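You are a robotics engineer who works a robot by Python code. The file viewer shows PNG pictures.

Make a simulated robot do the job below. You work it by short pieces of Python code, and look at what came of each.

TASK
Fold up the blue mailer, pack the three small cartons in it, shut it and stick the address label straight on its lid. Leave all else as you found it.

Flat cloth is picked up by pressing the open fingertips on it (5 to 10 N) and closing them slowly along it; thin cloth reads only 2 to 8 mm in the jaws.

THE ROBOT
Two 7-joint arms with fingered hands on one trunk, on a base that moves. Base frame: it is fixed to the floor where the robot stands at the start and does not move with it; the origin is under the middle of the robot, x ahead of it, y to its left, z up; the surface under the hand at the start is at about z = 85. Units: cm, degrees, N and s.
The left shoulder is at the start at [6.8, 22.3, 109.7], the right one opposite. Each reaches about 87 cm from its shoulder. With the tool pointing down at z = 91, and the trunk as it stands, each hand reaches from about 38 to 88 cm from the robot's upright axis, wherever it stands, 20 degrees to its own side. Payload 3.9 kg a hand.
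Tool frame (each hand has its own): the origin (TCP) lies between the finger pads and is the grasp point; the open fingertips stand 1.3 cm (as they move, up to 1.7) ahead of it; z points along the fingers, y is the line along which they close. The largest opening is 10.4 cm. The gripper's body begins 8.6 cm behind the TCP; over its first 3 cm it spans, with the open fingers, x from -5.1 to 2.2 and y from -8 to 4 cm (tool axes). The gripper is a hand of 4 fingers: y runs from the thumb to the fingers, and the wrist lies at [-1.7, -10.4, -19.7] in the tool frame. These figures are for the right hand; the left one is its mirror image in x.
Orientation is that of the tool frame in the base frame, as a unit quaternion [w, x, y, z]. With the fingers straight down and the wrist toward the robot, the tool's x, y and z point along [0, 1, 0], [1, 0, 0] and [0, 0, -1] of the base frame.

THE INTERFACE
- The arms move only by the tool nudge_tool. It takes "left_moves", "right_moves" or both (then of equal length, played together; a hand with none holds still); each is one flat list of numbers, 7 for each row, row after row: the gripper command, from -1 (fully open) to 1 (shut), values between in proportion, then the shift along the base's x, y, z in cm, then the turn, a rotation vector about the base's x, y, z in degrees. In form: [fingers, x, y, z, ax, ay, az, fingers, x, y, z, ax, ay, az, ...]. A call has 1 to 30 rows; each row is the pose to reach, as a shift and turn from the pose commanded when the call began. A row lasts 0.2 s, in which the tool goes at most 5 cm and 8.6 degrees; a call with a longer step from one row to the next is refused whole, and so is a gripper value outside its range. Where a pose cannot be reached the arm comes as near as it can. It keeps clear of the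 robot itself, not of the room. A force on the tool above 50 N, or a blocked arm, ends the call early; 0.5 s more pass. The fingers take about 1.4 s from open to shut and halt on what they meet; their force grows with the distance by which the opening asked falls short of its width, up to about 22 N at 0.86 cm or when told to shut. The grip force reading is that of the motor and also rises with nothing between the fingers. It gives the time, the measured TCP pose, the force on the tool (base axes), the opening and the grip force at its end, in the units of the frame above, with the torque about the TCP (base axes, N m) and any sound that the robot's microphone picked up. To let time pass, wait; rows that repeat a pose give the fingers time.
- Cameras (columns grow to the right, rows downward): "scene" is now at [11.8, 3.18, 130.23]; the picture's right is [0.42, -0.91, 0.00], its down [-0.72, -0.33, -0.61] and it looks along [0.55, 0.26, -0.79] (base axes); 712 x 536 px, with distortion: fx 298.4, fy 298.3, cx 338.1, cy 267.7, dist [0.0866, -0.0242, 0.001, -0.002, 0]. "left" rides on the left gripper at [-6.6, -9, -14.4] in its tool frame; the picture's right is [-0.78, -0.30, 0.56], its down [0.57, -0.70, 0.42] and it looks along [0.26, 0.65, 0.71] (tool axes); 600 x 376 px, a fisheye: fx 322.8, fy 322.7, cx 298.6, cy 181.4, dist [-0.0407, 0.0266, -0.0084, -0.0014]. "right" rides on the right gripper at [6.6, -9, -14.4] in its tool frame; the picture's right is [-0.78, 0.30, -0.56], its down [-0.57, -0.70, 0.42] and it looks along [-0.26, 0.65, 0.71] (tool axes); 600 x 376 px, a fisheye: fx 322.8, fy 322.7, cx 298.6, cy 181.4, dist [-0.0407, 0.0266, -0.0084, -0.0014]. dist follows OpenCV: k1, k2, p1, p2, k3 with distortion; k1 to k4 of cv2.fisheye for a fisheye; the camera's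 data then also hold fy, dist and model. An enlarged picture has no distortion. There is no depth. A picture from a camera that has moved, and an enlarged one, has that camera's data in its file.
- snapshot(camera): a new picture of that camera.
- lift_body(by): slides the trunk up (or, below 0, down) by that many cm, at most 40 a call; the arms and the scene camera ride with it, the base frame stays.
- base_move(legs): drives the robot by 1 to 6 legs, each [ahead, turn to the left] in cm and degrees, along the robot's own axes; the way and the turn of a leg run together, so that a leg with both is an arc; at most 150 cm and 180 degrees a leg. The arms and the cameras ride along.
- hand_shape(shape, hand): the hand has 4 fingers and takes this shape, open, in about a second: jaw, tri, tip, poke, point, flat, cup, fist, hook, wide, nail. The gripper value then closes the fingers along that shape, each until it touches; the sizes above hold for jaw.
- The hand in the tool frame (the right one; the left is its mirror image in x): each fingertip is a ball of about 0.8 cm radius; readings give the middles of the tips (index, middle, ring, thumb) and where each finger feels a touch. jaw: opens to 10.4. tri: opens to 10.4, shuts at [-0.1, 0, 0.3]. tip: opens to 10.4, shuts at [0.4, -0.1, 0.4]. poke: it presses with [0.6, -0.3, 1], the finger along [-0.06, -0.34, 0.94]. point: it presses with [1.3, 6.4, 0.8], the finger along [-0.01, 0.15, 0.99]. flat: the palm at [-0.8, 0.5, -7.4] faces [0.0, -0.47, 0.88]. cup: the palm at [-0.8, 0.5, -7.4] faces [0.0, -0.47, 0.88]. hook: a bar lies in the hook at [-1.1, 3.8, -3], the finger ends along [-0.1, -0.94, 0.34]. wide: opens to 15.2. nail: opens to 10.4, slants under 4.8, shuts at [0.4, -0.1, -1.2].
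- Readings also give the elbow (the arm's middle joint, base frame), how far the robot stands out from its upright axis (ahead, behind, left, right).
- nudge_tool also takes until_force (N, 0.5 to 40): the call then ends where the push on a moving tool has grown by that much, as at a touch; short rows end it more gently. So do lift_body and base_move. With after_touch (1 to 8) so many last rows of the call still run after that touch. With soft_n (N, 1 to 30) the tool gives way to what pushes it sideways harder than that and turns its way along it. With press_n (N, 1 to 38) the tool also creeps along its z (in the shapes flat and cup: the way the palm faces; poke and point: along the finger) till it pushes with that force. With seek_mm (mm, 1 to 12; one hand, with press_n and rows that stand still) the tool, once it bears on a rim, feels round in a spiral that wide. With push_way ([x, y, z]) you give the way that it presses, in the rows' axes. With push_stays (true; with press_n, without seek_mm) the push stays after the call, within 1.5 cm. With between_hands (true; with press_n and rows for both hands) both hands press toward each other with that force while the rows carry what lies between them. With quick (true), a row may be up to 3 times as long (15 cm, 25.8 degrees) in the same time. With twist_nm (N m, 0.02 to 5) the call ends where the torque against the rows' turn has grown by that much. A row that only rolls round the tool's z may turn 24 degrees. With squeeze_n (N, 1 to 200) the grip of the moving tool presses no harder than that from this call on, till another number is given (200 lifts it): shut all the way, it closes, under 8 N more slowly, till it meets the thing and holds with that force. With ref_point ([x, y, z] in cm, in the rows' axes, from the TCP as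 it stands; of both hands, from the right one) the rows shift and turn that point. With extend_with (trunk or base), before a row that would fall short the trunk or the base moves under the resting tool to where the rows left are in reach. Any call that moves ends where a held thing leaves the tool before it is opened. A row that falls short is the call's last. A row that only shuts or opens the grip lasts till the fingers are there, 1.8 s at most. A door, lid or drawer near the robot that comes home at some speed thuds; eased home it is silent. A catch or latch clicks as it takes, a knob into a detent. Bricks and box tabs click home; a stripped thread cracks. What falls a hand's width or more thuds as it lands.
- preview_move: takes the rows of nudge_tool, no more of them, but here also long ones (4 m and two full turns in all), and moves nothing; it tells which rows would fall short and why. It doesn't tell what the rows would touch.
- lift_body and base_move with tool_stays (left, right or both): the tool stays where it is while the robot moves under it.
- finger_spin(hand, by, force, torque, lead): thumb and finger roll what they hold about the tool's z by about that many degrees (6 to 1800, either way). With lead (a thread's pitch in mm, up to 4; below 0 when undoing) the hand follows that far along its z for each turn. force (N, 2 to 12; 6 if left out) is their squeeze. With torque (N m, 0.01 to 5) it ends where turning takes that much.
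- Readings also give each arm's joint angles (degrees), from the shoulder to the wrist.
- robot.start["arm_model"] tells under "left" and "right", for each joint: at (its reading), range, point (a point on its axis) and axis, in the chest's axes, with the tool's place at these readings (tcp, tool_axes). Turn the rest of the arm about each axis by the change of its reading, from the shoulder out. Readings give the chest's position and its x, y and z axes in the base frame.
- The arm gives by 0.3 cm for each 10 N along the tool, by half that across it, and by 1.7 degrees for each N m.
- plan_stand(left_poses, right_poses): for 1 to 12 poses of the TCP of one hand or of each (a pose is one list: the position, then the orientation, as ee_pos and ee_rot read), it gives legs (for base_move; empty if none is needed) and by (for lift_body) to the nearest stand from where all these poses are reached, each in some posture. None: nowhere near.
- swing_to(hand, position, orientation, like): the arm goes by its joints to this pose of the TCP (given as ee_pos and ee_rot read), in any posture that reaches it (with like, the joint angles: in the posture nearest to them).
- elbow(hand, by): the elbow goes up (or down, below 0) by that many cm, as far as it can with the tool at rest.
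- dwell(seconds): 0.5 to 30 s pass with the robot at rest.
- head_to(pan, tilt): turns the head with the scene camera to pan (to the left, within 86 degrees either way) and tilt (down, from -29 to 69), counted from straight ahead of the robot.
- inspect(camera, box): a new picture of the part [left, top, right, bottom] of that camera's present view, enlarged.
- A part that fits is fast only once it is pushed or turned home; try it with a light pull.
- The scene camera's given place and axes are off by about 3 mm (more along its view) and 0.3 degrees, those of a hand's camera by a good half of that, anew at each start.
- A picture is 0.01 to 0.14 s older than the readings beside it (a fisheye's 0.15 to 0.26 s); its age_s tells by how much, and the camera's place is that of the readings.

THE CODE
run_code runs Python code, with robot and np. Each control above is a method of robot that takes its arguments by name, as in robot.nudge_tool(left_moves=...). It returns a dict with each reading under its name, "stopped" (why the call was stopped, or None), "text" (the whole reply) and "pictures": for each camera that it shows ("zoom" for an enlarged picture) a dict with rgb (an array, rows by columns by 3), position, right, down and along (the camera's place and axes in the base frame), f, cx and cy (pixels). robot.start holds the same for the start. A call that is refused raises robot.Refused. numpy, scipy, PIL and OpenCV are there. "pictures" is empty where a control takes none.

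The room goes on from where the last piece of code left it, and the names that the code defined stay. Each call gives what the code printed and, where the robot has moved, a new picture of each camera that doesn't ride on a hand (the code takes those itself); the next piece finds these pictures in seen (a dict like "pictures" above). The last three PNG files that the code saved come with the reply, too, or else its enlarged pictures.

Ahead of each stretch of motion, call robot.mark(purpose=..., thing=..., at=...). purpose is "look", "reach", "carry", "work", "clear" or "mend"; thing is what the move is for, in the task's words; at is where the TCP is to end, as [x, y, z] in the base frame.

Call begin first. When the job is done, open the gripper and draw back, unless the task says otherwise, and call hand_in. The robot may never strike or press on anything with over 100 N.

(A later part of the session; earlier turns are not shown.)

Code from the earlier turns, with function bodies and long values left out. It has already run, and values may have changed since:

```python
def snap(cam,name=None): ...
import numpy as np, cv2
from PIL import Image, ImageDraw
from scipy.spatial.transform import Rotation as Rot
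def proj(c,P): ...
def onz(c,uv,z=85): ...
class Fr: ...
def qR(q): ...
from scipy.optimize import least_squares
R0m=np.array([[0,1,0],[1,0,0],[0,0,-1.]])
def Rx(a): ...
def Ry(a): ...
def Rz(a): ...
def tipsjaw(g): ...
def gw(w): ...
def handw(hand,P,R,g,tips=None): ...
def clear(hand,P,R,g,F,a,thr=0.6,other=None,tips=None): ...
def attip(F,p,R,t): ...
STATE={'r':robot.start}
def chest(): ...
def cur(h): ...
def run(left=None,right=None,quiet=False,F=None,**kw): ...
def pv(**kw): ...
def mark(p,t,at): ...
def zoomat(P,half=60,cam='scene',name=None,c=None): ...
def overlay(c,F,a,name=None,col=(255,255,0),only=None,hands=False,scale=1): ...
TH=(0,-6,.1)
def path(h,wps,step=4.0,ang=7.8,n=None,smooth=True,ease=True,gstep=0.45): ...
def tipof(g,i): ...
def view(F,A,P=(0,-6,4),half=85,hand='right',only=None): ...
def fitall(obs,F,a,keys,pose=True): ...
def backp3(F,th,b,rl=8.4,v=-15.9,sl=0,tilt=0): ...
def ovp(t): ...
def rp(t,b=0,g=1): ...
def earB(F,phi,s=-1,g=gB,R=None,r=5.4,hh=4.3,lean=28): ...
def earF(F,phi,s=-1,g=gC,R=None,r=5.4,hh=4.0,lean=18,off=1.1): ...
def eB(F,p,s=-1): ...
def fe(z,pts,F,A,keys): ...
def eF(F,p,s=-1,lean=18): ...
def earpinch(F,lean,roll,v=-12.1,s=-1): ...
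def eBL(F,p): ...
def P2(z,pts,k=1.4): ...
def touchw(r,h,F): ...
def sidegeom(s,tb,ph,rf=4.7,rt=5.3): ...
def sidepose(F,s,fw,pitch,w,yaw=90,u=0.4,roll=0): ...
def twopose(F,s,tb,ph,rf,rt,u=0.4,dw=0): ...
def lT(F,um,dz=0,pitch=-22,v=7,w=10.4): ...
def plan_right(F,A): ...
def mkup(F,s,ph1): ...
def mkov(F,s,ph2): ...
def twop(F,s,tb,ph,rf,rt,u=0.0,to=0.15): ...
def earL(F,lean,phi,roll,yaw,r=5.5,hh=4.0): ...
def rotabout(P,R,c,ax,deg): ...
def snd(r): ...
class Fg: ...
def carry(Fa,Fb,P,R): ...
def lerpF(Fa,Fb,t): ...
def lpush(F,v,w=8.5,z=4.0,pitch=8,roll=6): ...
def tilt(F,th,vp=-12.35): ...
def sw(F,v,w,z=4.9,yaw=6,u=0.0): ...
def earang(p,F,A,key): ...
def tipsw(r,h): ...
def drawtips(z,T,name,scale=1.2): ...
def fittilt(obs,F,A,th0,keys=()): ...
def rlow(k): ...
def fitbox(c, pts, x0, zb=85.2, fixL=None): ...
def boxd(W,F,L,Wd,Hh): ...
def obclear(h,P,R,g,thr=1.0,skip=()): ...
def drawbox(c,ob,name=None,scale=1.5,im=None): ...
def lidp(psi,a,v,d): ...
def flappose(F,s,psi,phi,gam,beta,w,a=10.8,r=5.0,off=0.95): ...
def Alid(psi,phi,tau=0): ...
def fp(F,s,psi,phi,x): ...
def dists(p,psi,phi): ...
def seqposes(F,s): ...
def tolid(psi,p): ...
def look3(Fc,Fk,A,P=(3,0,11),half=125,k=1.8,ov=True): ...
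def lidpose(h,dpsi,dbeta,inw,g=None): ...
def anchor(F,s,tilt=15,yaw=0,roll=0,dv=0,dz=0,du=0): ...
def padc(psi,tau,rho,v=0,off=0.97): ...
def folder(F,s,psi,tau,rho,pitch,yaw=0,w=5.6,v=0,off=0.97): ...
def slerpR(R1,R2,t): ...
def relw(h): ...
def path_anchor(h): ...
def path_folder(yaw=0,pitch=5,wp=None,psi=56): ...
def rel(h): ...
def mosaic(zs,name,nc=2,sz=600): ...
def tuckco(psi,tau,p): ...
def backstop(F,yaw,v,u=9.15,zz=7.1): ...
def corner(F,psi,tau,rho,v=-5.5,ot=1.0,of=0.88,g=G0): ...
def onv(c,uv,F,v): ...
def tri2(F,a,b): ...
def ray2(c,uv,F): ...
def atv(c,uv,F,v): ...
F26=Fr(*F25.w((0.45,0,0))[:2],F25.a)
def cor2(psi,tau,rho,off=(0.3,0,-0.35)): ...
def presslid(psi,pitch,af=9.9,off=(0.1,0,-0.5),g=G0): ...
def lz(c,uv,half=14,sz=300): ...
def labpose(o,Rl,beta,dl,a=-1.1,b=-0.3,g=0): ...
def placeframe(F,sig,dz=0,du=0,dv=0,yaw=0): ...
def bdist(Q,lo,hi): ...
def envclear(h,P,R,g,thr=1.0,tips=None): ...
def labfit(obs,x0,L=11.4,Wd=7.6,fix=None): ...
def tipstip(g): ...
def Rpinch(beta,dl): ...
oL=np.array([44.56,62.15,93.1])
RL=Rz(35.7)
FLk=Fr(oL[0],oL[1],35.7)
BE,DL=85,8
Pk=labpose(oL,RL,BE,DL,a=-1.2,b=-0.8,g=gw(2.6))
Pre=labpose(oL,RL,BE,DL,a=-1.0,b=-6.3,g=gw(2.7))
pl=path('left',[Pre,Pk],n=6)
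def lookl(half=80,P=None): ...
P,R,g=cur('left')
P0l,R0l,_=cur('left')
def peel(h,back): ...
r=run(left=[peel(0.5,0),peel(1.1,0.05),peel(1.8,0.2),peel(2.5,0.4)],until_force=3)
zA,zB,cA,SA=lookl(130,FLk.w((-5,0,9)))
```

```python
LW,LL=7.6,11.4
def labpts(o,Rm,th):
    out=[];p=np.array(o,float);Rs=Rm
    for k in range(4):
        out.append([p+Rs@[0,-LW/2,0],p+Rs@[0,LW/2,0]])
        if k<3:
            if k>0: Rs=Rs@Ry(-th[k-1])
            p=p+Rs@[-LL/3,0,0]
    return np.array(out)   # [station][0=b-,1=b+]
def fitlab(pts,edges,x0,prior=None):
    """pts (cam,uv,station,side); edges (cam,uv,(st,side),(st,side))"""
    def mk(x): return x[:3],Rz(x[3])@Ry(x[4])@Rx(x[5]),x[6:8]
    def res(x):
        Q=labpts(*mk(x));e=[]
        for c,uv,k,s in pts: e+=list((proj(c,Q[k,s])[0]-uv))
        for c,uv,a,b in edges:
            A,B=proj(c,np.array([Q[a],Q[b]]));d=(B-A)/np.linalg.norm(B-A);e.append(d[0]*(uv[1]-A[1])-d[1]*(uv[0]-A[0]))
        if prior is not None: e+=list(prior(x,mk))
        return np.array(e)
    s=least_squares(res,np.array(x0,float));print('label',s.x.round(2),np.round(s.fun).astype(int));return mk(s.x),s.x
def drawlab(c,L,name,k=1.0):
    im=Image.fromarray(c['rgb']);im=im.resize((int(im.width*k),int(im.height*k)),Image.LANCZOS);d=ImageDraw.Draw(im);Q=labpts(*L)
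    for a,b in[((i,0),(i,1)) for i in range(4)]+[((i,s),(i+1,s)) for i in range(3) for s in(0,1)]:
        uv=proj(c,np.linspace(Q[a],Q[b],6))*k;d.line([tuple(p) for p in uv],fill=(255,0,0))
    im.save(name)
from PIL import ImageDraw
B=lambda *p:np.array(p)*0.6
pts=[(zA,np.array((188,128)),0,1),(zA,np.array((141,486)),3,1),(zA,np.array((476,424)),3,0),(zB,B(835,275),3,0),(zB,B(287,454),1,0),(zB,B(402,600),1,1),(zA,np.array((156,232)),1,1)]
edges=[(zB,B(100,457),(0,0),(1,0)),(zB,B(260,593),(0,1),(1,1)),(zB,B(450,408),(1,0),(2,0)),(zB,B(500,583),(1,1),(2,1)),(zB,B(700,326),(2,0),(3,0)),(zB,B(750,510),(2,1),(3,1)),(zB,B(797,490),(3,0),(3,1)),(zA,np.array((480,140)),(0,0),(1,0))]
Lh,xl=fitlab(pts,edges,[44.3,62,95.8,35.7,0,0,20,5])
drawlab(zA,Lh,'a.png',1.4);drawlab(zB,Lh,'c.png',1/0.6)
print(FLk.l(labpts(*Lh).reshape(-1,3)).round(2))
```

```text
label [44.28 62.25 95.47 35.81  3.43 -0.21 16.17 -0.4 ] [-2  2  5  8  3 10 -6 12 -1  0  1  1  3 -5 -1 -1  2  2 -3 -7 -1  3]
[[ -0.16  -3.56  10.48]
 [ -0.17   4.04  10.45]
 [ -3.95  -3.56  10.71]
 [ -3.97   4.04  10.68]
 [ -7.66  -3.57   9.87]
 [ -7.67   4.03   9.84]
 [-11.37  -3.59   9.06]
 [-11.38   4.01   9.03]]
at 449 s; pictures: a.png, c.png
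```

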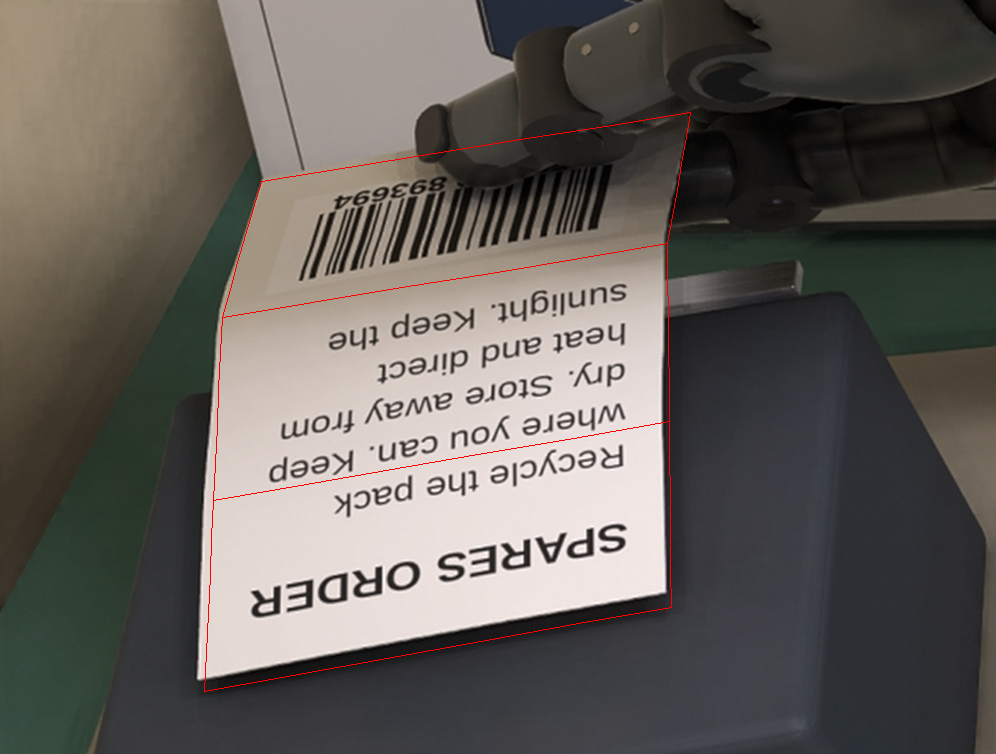

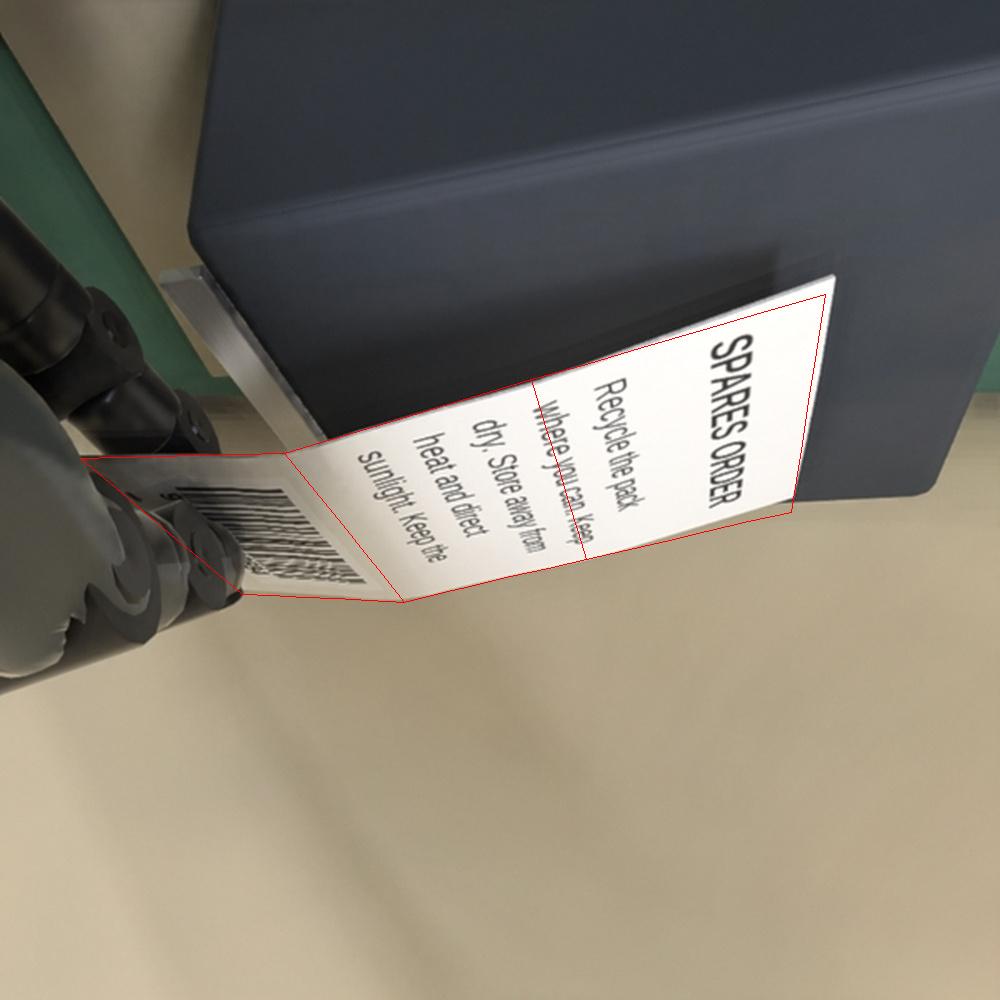

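```python
r=STATE['r'];Ph=np.array(r['left_ee_pos']);Rh=qR(r['left_ee_rot'])
ptsH=[p for p in pts if p[0] is zB];edH=[e for e in edges if e[0] is zB]
pin=tipsw(r,'left')[[0,3]].mean(0)
Lh,xl=fitlab(ptsH,edH,xl,prior=lambda x,mk:[60*((pin-x[:3])@mk(x)[1][:,2])])
INH=(Rh.T@(Lh[0]-Ph),Rh.T@Lh[1]);print('pinch in label',Lh[1].T@(pin-Lh[0]))
S=snap('scene');z=zoomat(F26.w((0,0,6)),88,c=S);Image.fromarray(z['rgb']).resize((int(712*1.8),int(539*1.8)),Image.LANCZOS).save('a.png')
overlay(z,Fr(F26.o[0]+0.1,F26.o[1]+0.3,F26.a),Alid(0,90,90),'b.png',scale=1.8,only=['lid','front','back','sideL','sideR'])
zoomat(np.array([64.5,45,92.]),26,c=S,name='c.png')
```

```text
label [44.49 61.73 95.69 35.11  3.04 -1.04 14.38  6.53] [ 2 -1 -2  0  1  1 -1 -1 -1  1  0 -1 -1  2]
pinch in label [-1.23380503 -0.52931741  0.02538469]
at 449 s; pictures: a.png, b.png, c.png
```

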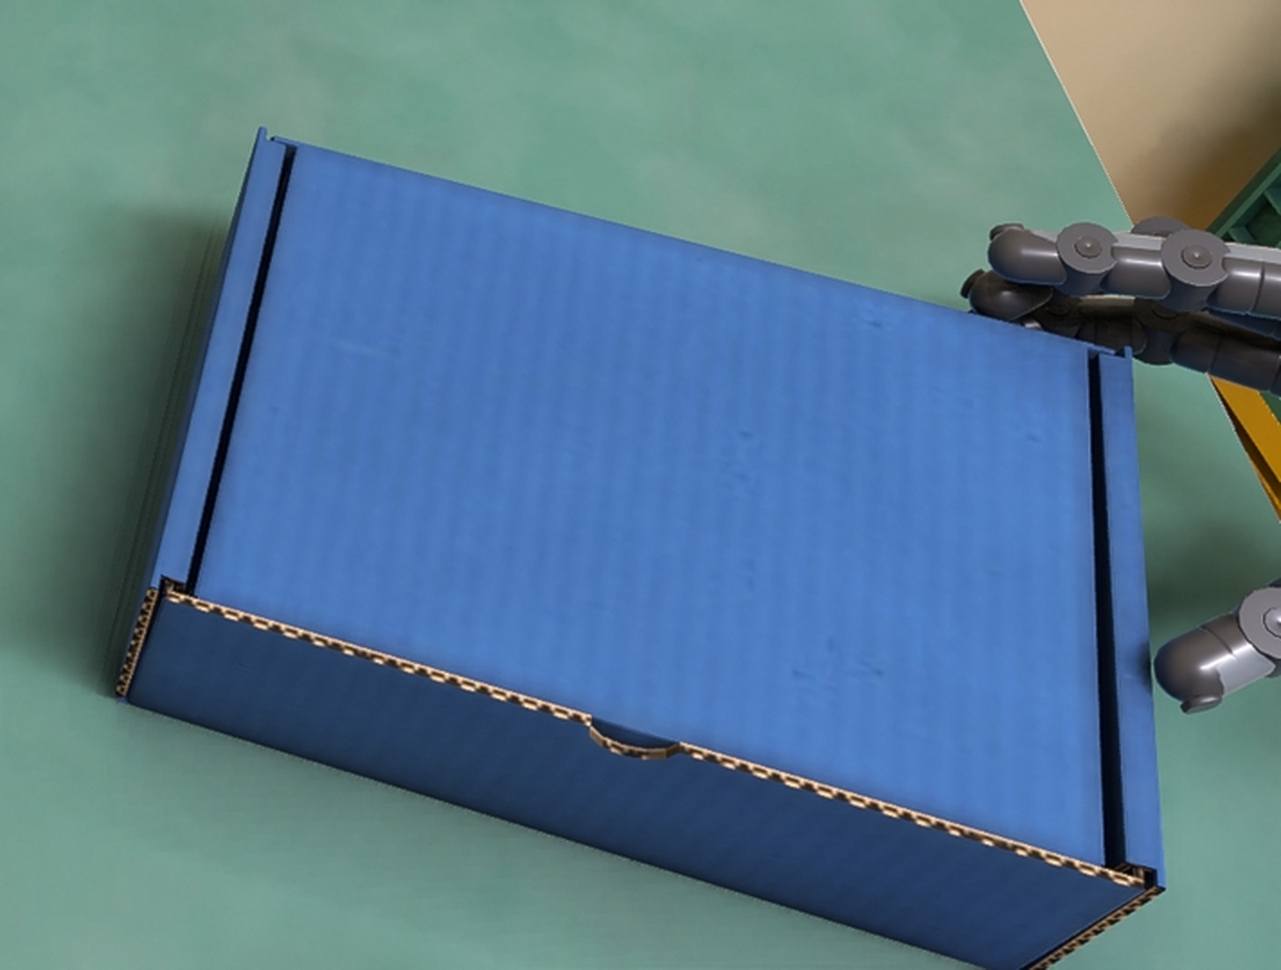

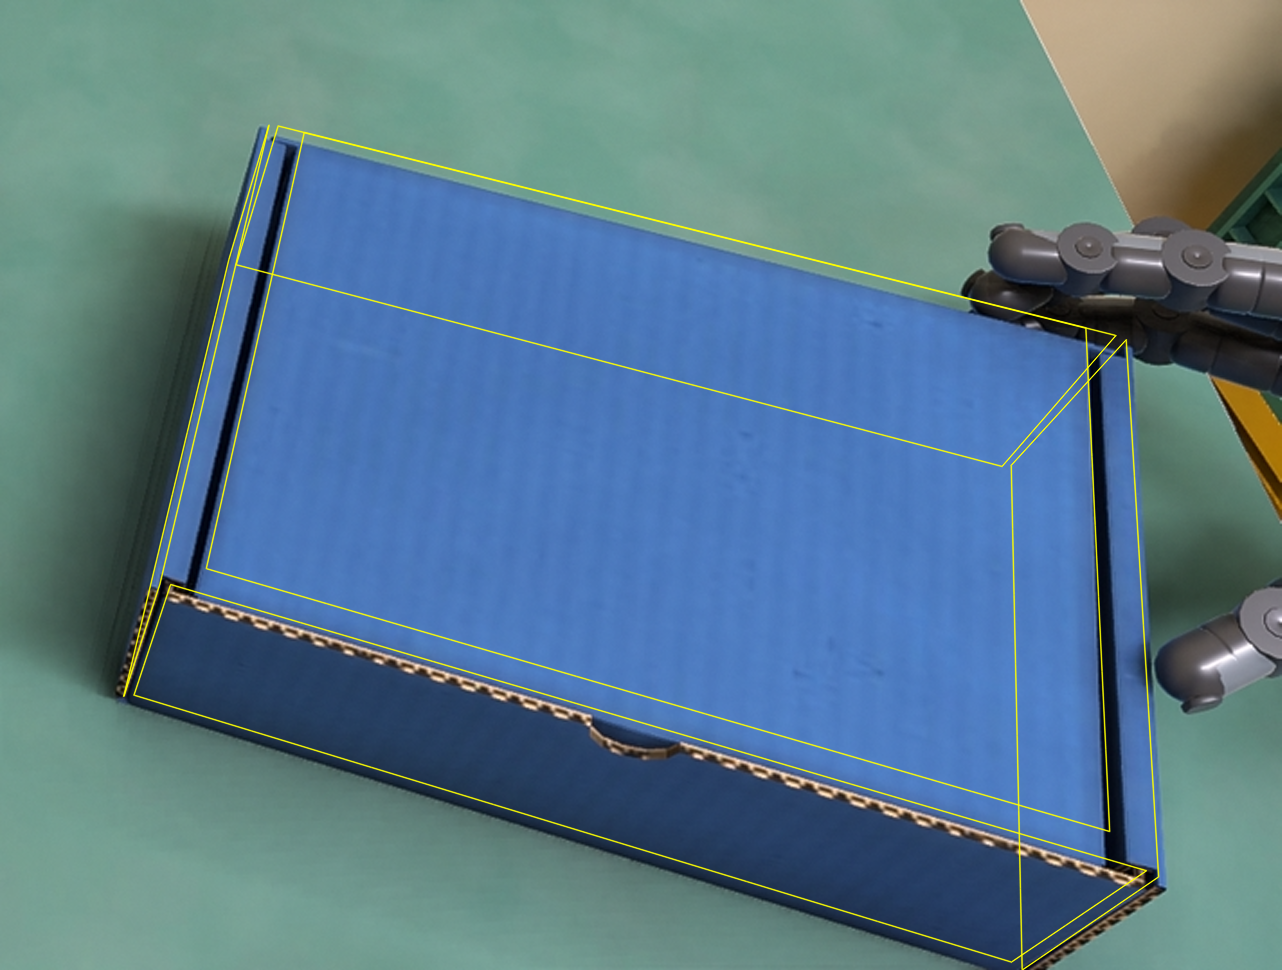

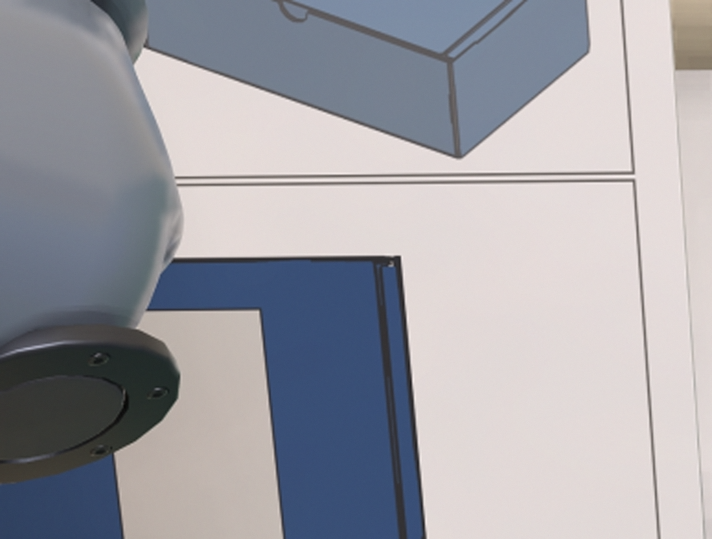

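```python
C4=np.array([np.ravel(onz(z,np.array(p)/1.8,92.4)) for p in[(297,146),(197,597),(1089,346),(1104,865)]])
du=(C4[0]-C4[1]+C4[2]-C4[3]);dv=(C4[0]-C4[2]+C4[1]-C4[3])
print(np.linalg.norm(du)/2,np.linalg.norm(dv)/2,np.degrees(np.arctan2(du[1],du[0])),np.degrees(np.arctan2(dv[1],dv[0]))-90)
FC=Fr(*C4.mean(0)[:2],np.degrees(np.arctan2(du[1],du[0]))*0.4+0.6*(np.degrees(np.arctan2(dv[1],dv[0]))-90));print(FC.o,FC.a,F26.l(FC.o))
FK=Fr(FC.o[0]+0.1,FC.o[1]-0.3,FC.a)
def handfor(o,Rl): R=Rl@INH[1].T;return o-R@INH[0],R,1
def lay(F,sig,h,th=(14,6),du=0,dv=0,yaw=0):
    """pinched third at slope sig; far edge h above the lid, over its mark"""
    Rl=F.R@Rz(180+yaw)@Ry(-sig);Q=labpts([0,0,0],Rl,th)[3].mean(0)
    return F.w((5.7+du,-1.94+dv,7.42+h))-Q,Rl
H=handfor(*lay(FK,12,2.0));print(FK.l(H[0]),envclear('left',*H,4),envclear('left',*handfor(*lay(FK,12,0)),4))
P,R,g=cur('left')
def yawed(d,t): return slerpR(Rz(d)@R,Rz(d+211.6)@H[1],t)
wps=[(np.array([44,58,99.5]),yawed(-6,0),1),(np.array([46,43,102.]),yawed(-50,0.2),1),(np.array([50,23,102.5]),yawed(-105,0.5),1),(np.array([48.5,2,101.5]),yawed(-165,0.8),1),H]
pl=path('left',wps);print(len(pl));pv(left=pl)
for i,q in enumerate(pl):
    o=envclear('left',*q,3.0);Q=labpts(q[0]+q[1]@INH[0],q[1]@INH[1],(15,6)).reshape(-1,3)
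    dd=bdist(FLk.l(Q),(-14.4,-6,0),(-2.4,6,8)).min()
    if o or dd<2.5: print(i,q[0].round(1),o,round(dd,1))
```

```text
15.564196947028705 22.367815983049177 3.256892779454476 3.5159971033517223
[48.34713839 -9.0006685  85.        ] 3.412355373792824 [-0.16370257  0.31916723  0.        ]
[-3.91910097 -1.08947806 13.65059749] ['box/indexP 3.0'] ['box/indexP 1.0']
28
left 28 ["left hand would fall short: row 24 (row 24: the arm would meet the robot's body; short by 1.3 cm and 189.0 degrees; another posture of the arm reaches the last pose; with extend_with the robot looks for a place from which the rows are in reach)"]
0 [44.1 59.2 98.2] ['disp/indexP 2.4', 'plate/indexP 2.0'] 3.4
27 [ 44.6 -10.6  98.7] ['box/indexP 3.0'] 57.4
at 449 s; pictures: scene
```

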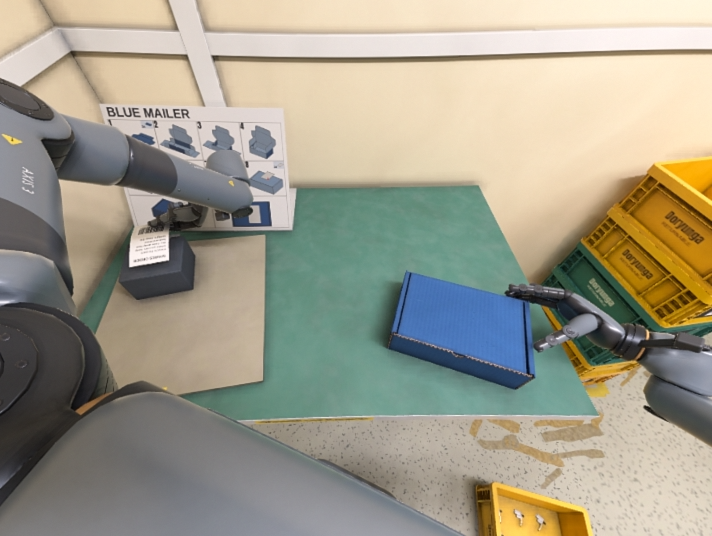

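```python
def rowsof(h,poses):
    P0_,R0_,_=cur(h);out=[];last=np.zeros(3)
    for P,R,g in poses:
        v=Rot.from_matrix(R@R0_.T).as_rotvec();n=np.linalg.norm(v)
        if n>1e-6:
            v2=v*(1-2*np.pi/n)
            if np.linalg.norm(v2-last)<np.linalg.norm(v-last): v=v2
        last=v;out+=[float(np.clip(g,-1,1))]+[float(x) for x in P-P0_]+[float(x) for x in np.degrees(v)]
    return out
pv(left=pl)
GR=0.8
def pinpose(F,u,h,pitch=-30,v=-1.94,g=GR):
    R=F.R@Ry(-pitch)@R0m;t=tipsjaw(g);return attip(F,(u,v,7.42+0.85+h),R,(t[0]+t[1])/2),R,g
P,R,g=cur('right');Wt=pinpose(FK,9,5.5,v=-4)
wr=[(P+FK.R@[0.8,-1.0,3.5],slerpR(R,Wt[1],0.12),-0.9),(FK.w((7.5,-9,14.5)),slerpR(R,Wt[1],0.55),0),Wt]
pr=path('right',wr);print(len(pr));pv(right=pr+[pinpose(FK,4.8,2.5),pinpose(FK,4.8,0)])
for i,q in enumerate(pr): print(i,envclear('right',*q,2.0,tips=tipsjaw(q[2])),clear('right',*q,FK,Alid(0,90,90),-9,other=handw('left',*H,tipstip(1))))
```

```text
left 28 ['every row is in reach']
11
right 13 ['right hand would fall short: row 9, 10, 11, 12, 13 (row 9: joint 3, 7 at its end (1 is at the shoulder); short by 1.3 cm and 9.0 degrees; another posture of the arm reaches the last pose; with extend_with the robot looks for a place from which the rows are in reach)']
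0 ['box/ring 0.2'] []
1 ['box/ring 0.9'] []
2 ['box/ring 1.8'] []
3 [] []
4 [] []
5 [] []
6 [] []
7 [] []
8 [] []
9 [] []
10 [] []
at 449 s; pictures: scene
```

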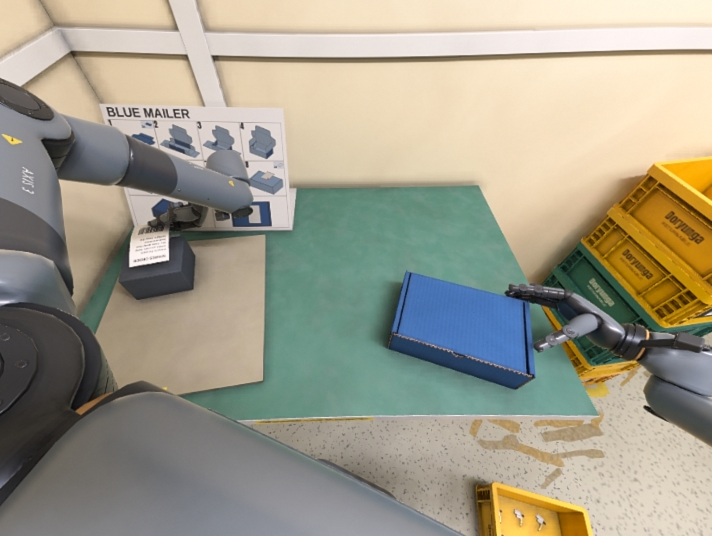

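```python
GR=gw(2.8)
def pinpose(F,u,h,pitch=8,v=-1.94,g=GR,yaw=79):
    R=F.R@Ry(-pitch)@Rz(yaw)@R0m;t=tipsjaw(g);return attip(F,(u,v,7.42+0.85+h),R,(t[0]+t[3])/2),R,g
P,R,g=cur('right');Wt=pinpose(FK,7.5,5.0,v=-3)
wr=[(P+FK.R@[0.8,-1.0,3.5],slerpR(R,Wt[1],0.12),-0.9),(FK.w((7,-8,14.5)),slerpR(R,Wt[1],0.55),-0.2),Wt]
pr=path('right',wr);print(len(pr));pv(right=pr+[pinpose(FK,4.8,2.5),pinpose(FK,4.8,0),pinpose(FK,0,0),pinpose(FK,-5,0)])
for i,q in enumerate(pr+[pinpose(FK,4.8,0)]): print(i,envclear('right',*q,2.0,tips=tipsjaw(q[2])),clear('right',*q,FK,Alid(0,90,90),-9,other=handw('left',*H,tipstip(1))))
q=pinpose(FK,4.8,0);print(FK.l(q[0]+(q[1]@tipsjaw(GR).T).T).round(2))
```

```text
13
right 17 ['every row is in reach']
0 ['box/ring 0.3'] []
1 ['box/ring 1.7'] []
2 [] []
3 [] []
4 [] []
5 [] []
6 [] []
7 [] []
8 [] []
9 [] []
10 [] []
11 [] []
12 [] []
13 ['box/index -0.0'] []
[[ 4.82  0.32  8.21]
 [ 6.71 -0.02  8.45]
 [ 8.63 -0.41  9.12]
 [ 4.78 -4.2   8.33]]
at 449 s; pictures: scene
```

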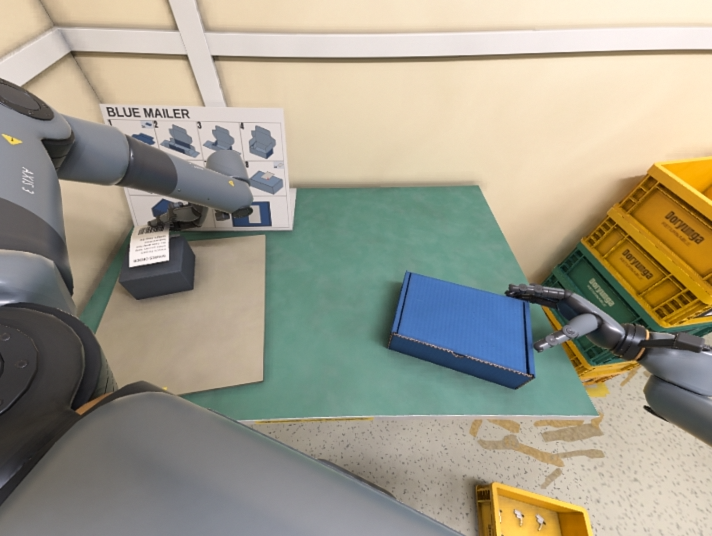

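```python
pr=path('right',wr,n=15);pr=[cur('right')]*(len(pl)-len(pr))+pr
pv(left=pl,right=pr)
mark('carry','address label to the lid of the mailer',H[0])
r=run(left=pl,right=pr,F=FK);snd(r);print(r['left_fingertips'])
def inhand():
    r=STATE['r'];Ph=np.array(r['left_ee_pos']);Rh=qR(r['left_ee_rot']);return Ph+Rh@INH[0],Rh@INH[1]
def look4(P=(0,-2,9),hs=50,hl=140,hr=110):
    S=snap('scene');cl=snap('left');cr=snap('right')
    zs=zoomat(FC.w(P),hs,c=S);zl=zoomat(FK.w(P),hl,cam='left',c=cl);zr=zoomat(FK.w(P),hr,cam='right',c=cr)
    for q,n in((zs,'a.png'),(zl,'b.png'),(zr,'c.png')):
        im=Image.fromarray(q['rgb']);im.resize((int(im.width*5/3),int(im.height*5/3)),Image.LANCZOS).save(n)
    return zs,zl,zr
zs,zl,zr=look4(hs=75)
```

```text
left 28 ['every row is in reach']
right 28 ['every row is in reach']
t 455.4 stopped None {}
left pos [44.6, -10.64, 98.81] [-3.92 -1.11 13.81] err [ 0.   -0.02  0.16] aerr 0.3 F [0.8, 0.3, 0.6] w 0.01 gf 3.8 q [65, 51, -90, 99, -35, 37, -41] {'left_touch': [[-0.33, -0.34, 0.32], None, None, [-0.38, -0.38, 0.29]]}
right pos [56.51, -12.17, 98.78] [ 7.88 -3.34 13.78] err [ 0.02 -0.31  0.15] aerr 0.7 F [0.8, 0.0, 0.3] w 2.77 gf 0.0 q [72, 69, -86, 90, -51, 42, 108] {}
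[]
[[-0.77, 0.0, 0.45], [1.13, -0.21, -5.46], [2.99, -0.53, -6.13], [0.12, -0.74, 0.33]]
at 455 s; pictures: scene, a.png, b.png, c.png
```

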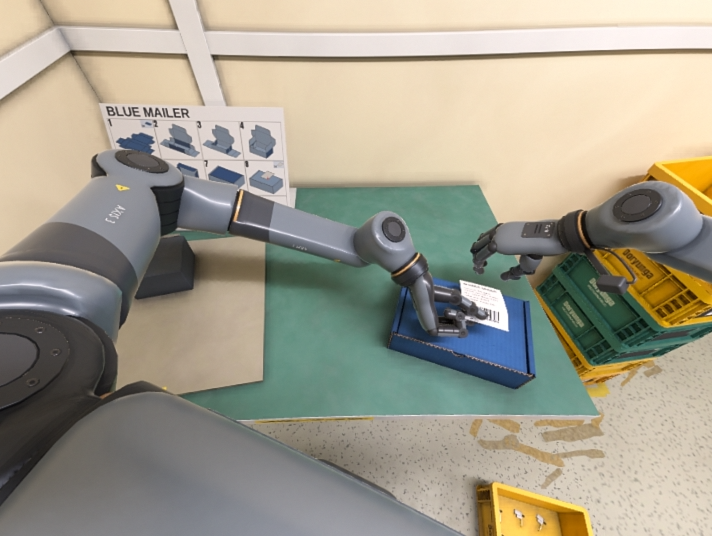

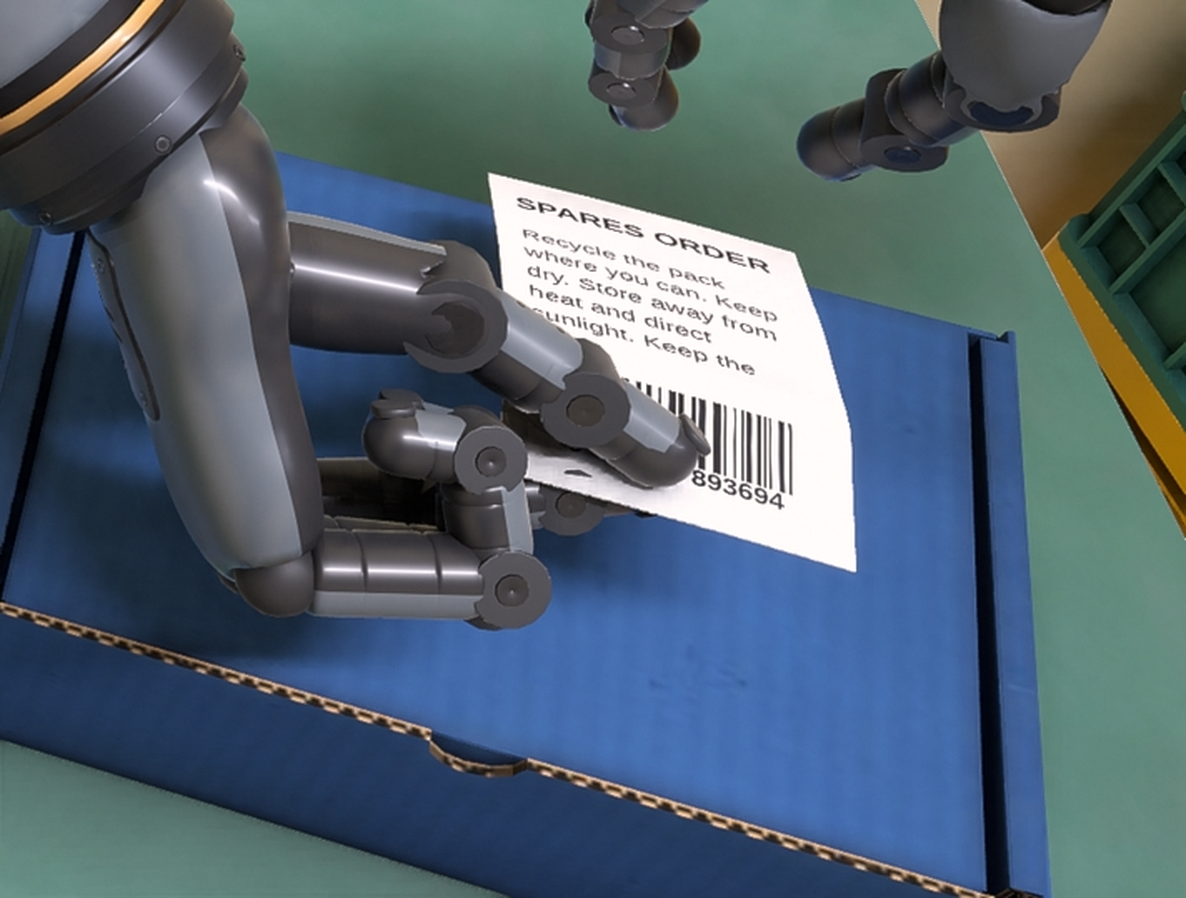

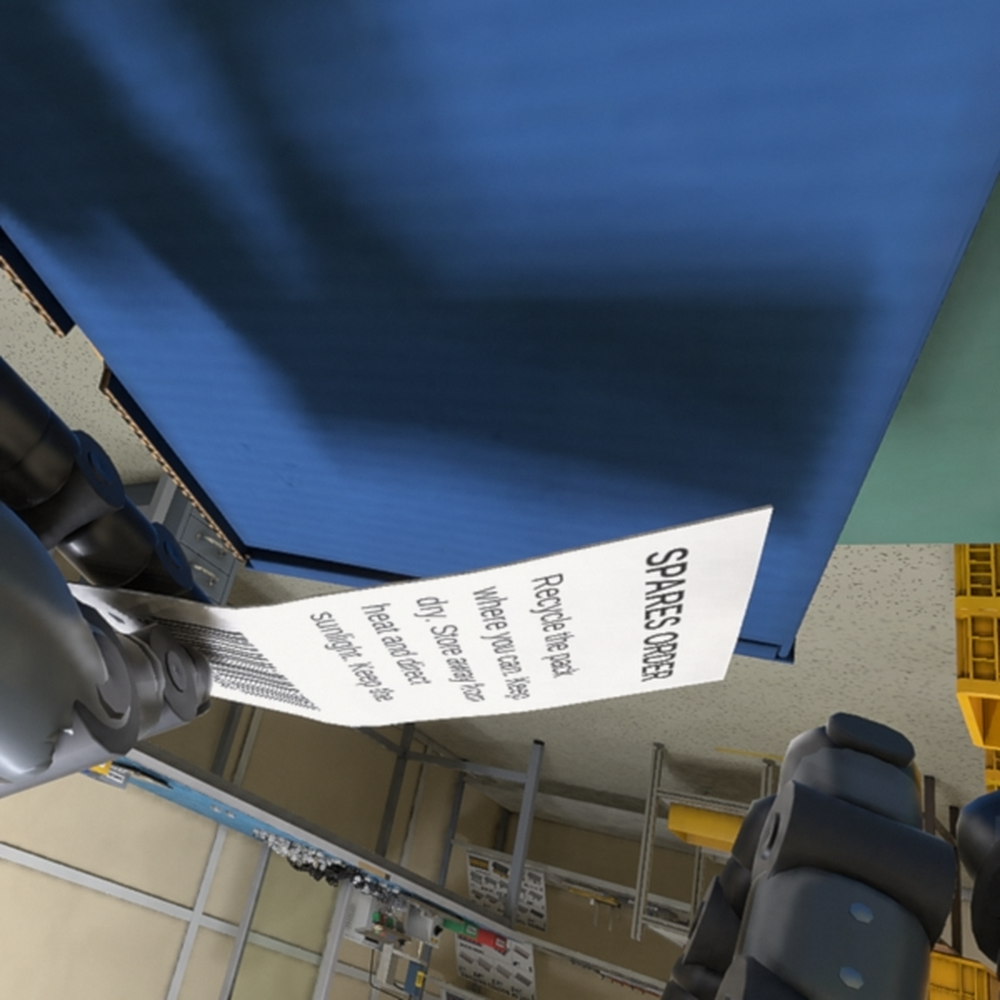

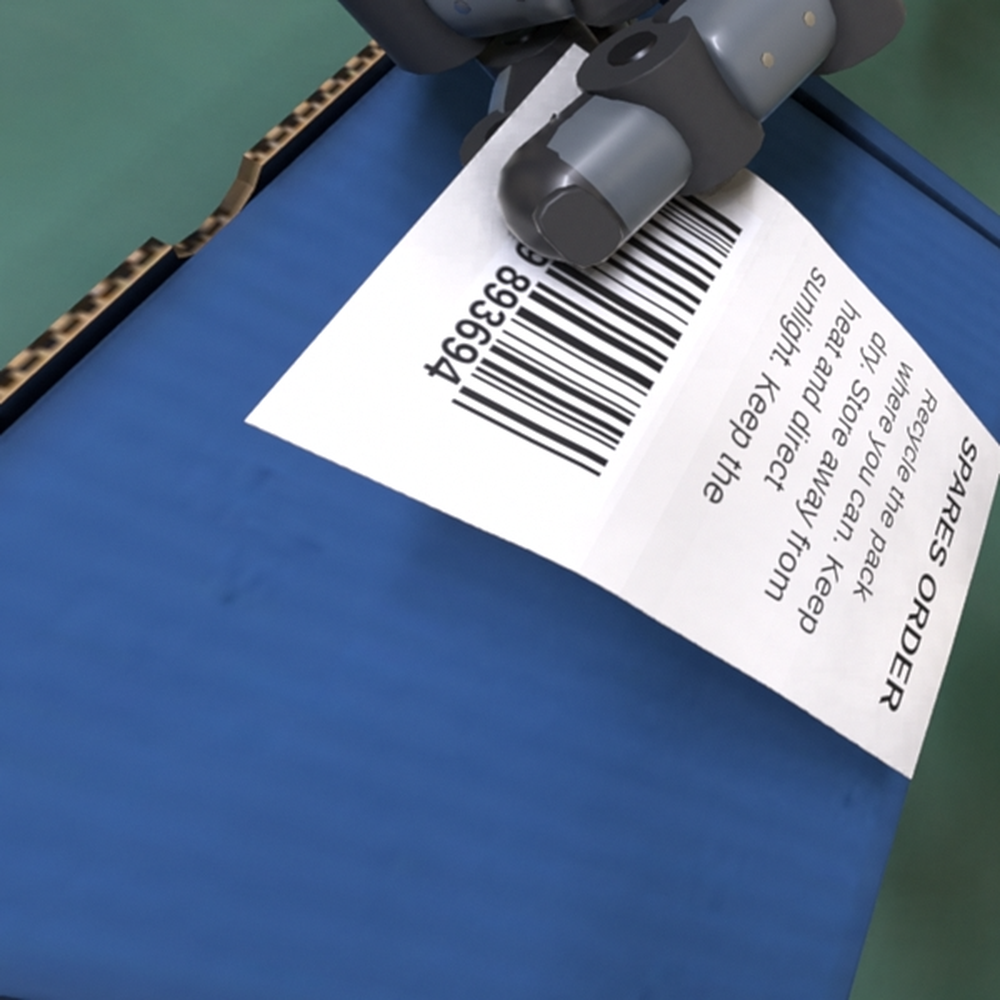

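```python
def onl(c,p): return FC.l(np.ravel(onz(c,B(*p),92.4))).round(2)
print('scene',[onl(zs,p)[:2].tolist() for p in[(968,335),(987,880),(290,158),(430,730),(527,760),(75,235)]])
print('left',[onl(zl,p)[:2].tolist() for p in[(785,641),(245,546),(400,577),(1000,172),(850,520),(60,335),(103,375)]])
print('right',[onl(zr,p)[:2].tolist() for p in[(912,785),(848,995),(795,97),(1000,232),(160,240),(245,155),(0,435),(390,66)]])
ps=[(zs,B(489,173),3,0),(zs,B(795,253),3,1),(zs,B(856,572),0,1),(zs,B(849,424),1,1),(zs,B(824,328),2,1)]
es=[(zs,B(540,482),(0,0),(0,1)),(zs,B(498,250),(2,0),(3,0))]
pL_=[(zl,B(773,506),3,0),(zl,B(724,680),3,1),(zl,B(222,607),1,0),(zl,B(355,727),1,1)]
eL=[(zl,B(80,585),(0,0),(1,0)),(zl,B(215,695),(0,1),(1,1)),(zl,B(400,583),(1,0),(2,0)),(zl,B(600,547),(2,0),(3,0))]
pR_=[(zr,B(246,421),0,1),(zr,B(912,778),3,1),(zr,B(572,44),0,0),(zr,B(577,573),1,1)]
eR=[(zr,B(995,443),(2,0),(3,0)),(zr,B(997,475),(3,0),(3,1)),(zr,B(800,212),(1,0),(2,0)),(zr,B(700,645),(1,1),(2,1))]
o,Rm=inhand();x0=np.r_[o,FK.a+180,0,0,15,6]
for nm,p,e in(('scene',ps,es),('right',pR_,eR),('left',pL_,eL),('all',ps+pL_+pR_,es+eL+eR)):
    print(nm);Lx,xx=fitlab(p,e,x0);print(FC.l(labpts(*Lx)[[0,3]].reshape(-1,3)).round(2).tolist(),'yaw',round(xx[3]-180-FC.a,1))
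```

```text
scene [[7.64, -11.24], [-7.49, -11.13], [7.81, 6.32], [-7.86, 1.06], [-7.89, -1.14], [3.37, 11.48]]
left [[7.83, -11.1], [-7.26, -10.62], [-1.97, -11.1], [7.97, 4.26], [8.03, -4.39], [-8.01, 1.02], [-7.63, -0.63]]
right [[8.25, -4.85], [8.15, -9.02], [-0.91, 10.98], [5.96, 11.74], [-7.81, -1.28], [-7.9, 0.92], [-7.36, -5.12], [-7.43, 4.37]]
scene
label [ 43.97 -11.25  98.62 183.64  -1.37  -0.77  19.01   4.78] [-1  0  0  0 -1 -1  1  1  0  0  0 -1]
[[-4.52, 1.81, 13.67], [-4.49, -5.79, 13.56], [6.29, 1.89, 10.64], [6.31, -5.71, 10.53]] yaw 0.2
right
label [ 44.16 -11.35  98.62 183.95  -2.4   -1.12  17.81   3.95] [-1  0 -1  0  0  0  1  0  1  0 -1  0]
[[-4.35, 1.7, 13.69], [-4.29, -5.9, 13.54], [6.48, 1.85, 10.66], [6.54, -5.75, 10.52]] yaw 0.5
left
label [ 43.94 -11.15  98.74 184.53  -2.19  -1.7   16.29   5.92] [-1  0  2  0  2  1 -4 -1  0  0 -1  1]
[[-4.6, 1.91, 13.85], [-4.46, -5.69, 13.62], [6.26, 2.2, 10.93], [6.4, -5.4, 10.71]] yaw 1.1
all
label [ 44.07 -11.36  98.59 184.14  -0.69  -1.41  20.39   3.02] [-1 -2  0 -3  2 -2  3 -1  0 -1  3 -1  4 -2 10  3  0  1 -6 -1 -2 -3 -4 -3
 -1 -4  1 -2  2  1  0  2  2 -2  1  1]
[[-4.46, 1.7, 13.69], [-4.37, -5.9, 13.5], [6.35, 1.91, 10.72], [6.45, -5.69, 10.54]] yaw 0.7
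at 455 s; pictures: none, as the robot has not moved
```

```python
def setinh(x):
    global INH,TH
    r=STATE['r'];Ph,Rh,_=cur('left')
    o=FK.w(FC.l(np.array(x[:3])));Rm=Rz(x[3])@Ry(x[4])@Rx(x[5]);INH=(Rh.T@(o-Ph),Rh.T@Rm);TH=tuple(x[6:8])
setinh([43.95,-11.22,98.63,183.85,-1.9,-1.0,18,4.7])
print(INH[1].T@(np.array([-0.33,-0.36,0.31])-INH[0]))
def chain(F,s1,s2,s3,h=0,du=0,dv=0):
    o,Rl=lay(F,s1,h,(s2-s1,s3-s2),du,dv);return handfor(o,Rl)
T1=chain(FK,12,28.5,33,0.35)
for q in (T1,chain(FK,14,23,25),chain(FK,18,19,19),chain(FK,20,30,8),chain(FK,22,37,0)): print(FK.l(q[0]).round(2),envclear('left',*q,4))
pl=path('left',[T1],n=3);pv(left=pl+[chain(FK,18,19,19),chain(FK,22,37,0)])
Wt2=pinpose(FK,5.6,2.6)
pr=path('right',[Wt2],n=3)
mark('carry','address label to the lid of the mailer',T1[0])
r=run(left=pl,right=pr,F=FK);snd(r);print(r['left_fingertips'])
zs,zl,zr=look4(P=(0.5,-2,8.5),hs=55)
```

```text
[-1.12563024 -0.60566602  0.06818897]
[-3.94 -1.08 12.34] ['box/indexP 1.9']
[-4.33 -1.08 11.31] ['box/indexP 0.9']
[-4.51 -1.08 10.91] ['box/indexP 0.6']
[-4.34 -1.08 10.96] ['box/indexP 0.7']
[-4.08 -1.08 10.93] ['box/indexP 0.8']
left 5 ['every row is in reach']
t 456.5 stopped None {}
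left pos [44.63, -10.53, 97.44] [-3.88 -1.   12.44] err [0.06 0.08 0.1 ] aerr 0.5 F [-0.5, 0.8, 0.0] w 0.01 gf 4.0 q [62, 48, -89, 94, -29, 45, -42] {'left_touch': [[-0.29, -0.36, 0.23], None, None, [-0.44, -0.26, 0.26]]}
right pos [54.64, -11.0, 96.46] [ 6.08 -2.06 11.46] err [ 0.11 -0.09  0.23] aerr 0.6 F [-0.4, 0.0, 0.5] w 2.77 gf 0.0 q [71, 69, -88, 94, -54, 38, 110] {}
[]
[[-0.77, 0.0, 0.45], [1.13, -0.21, -5.46], [2.99, -0.53, -6.13], [0.12, -0.74, 0.33]]
at 456 s; pictures: scene, a.png, b.png, c.png
```

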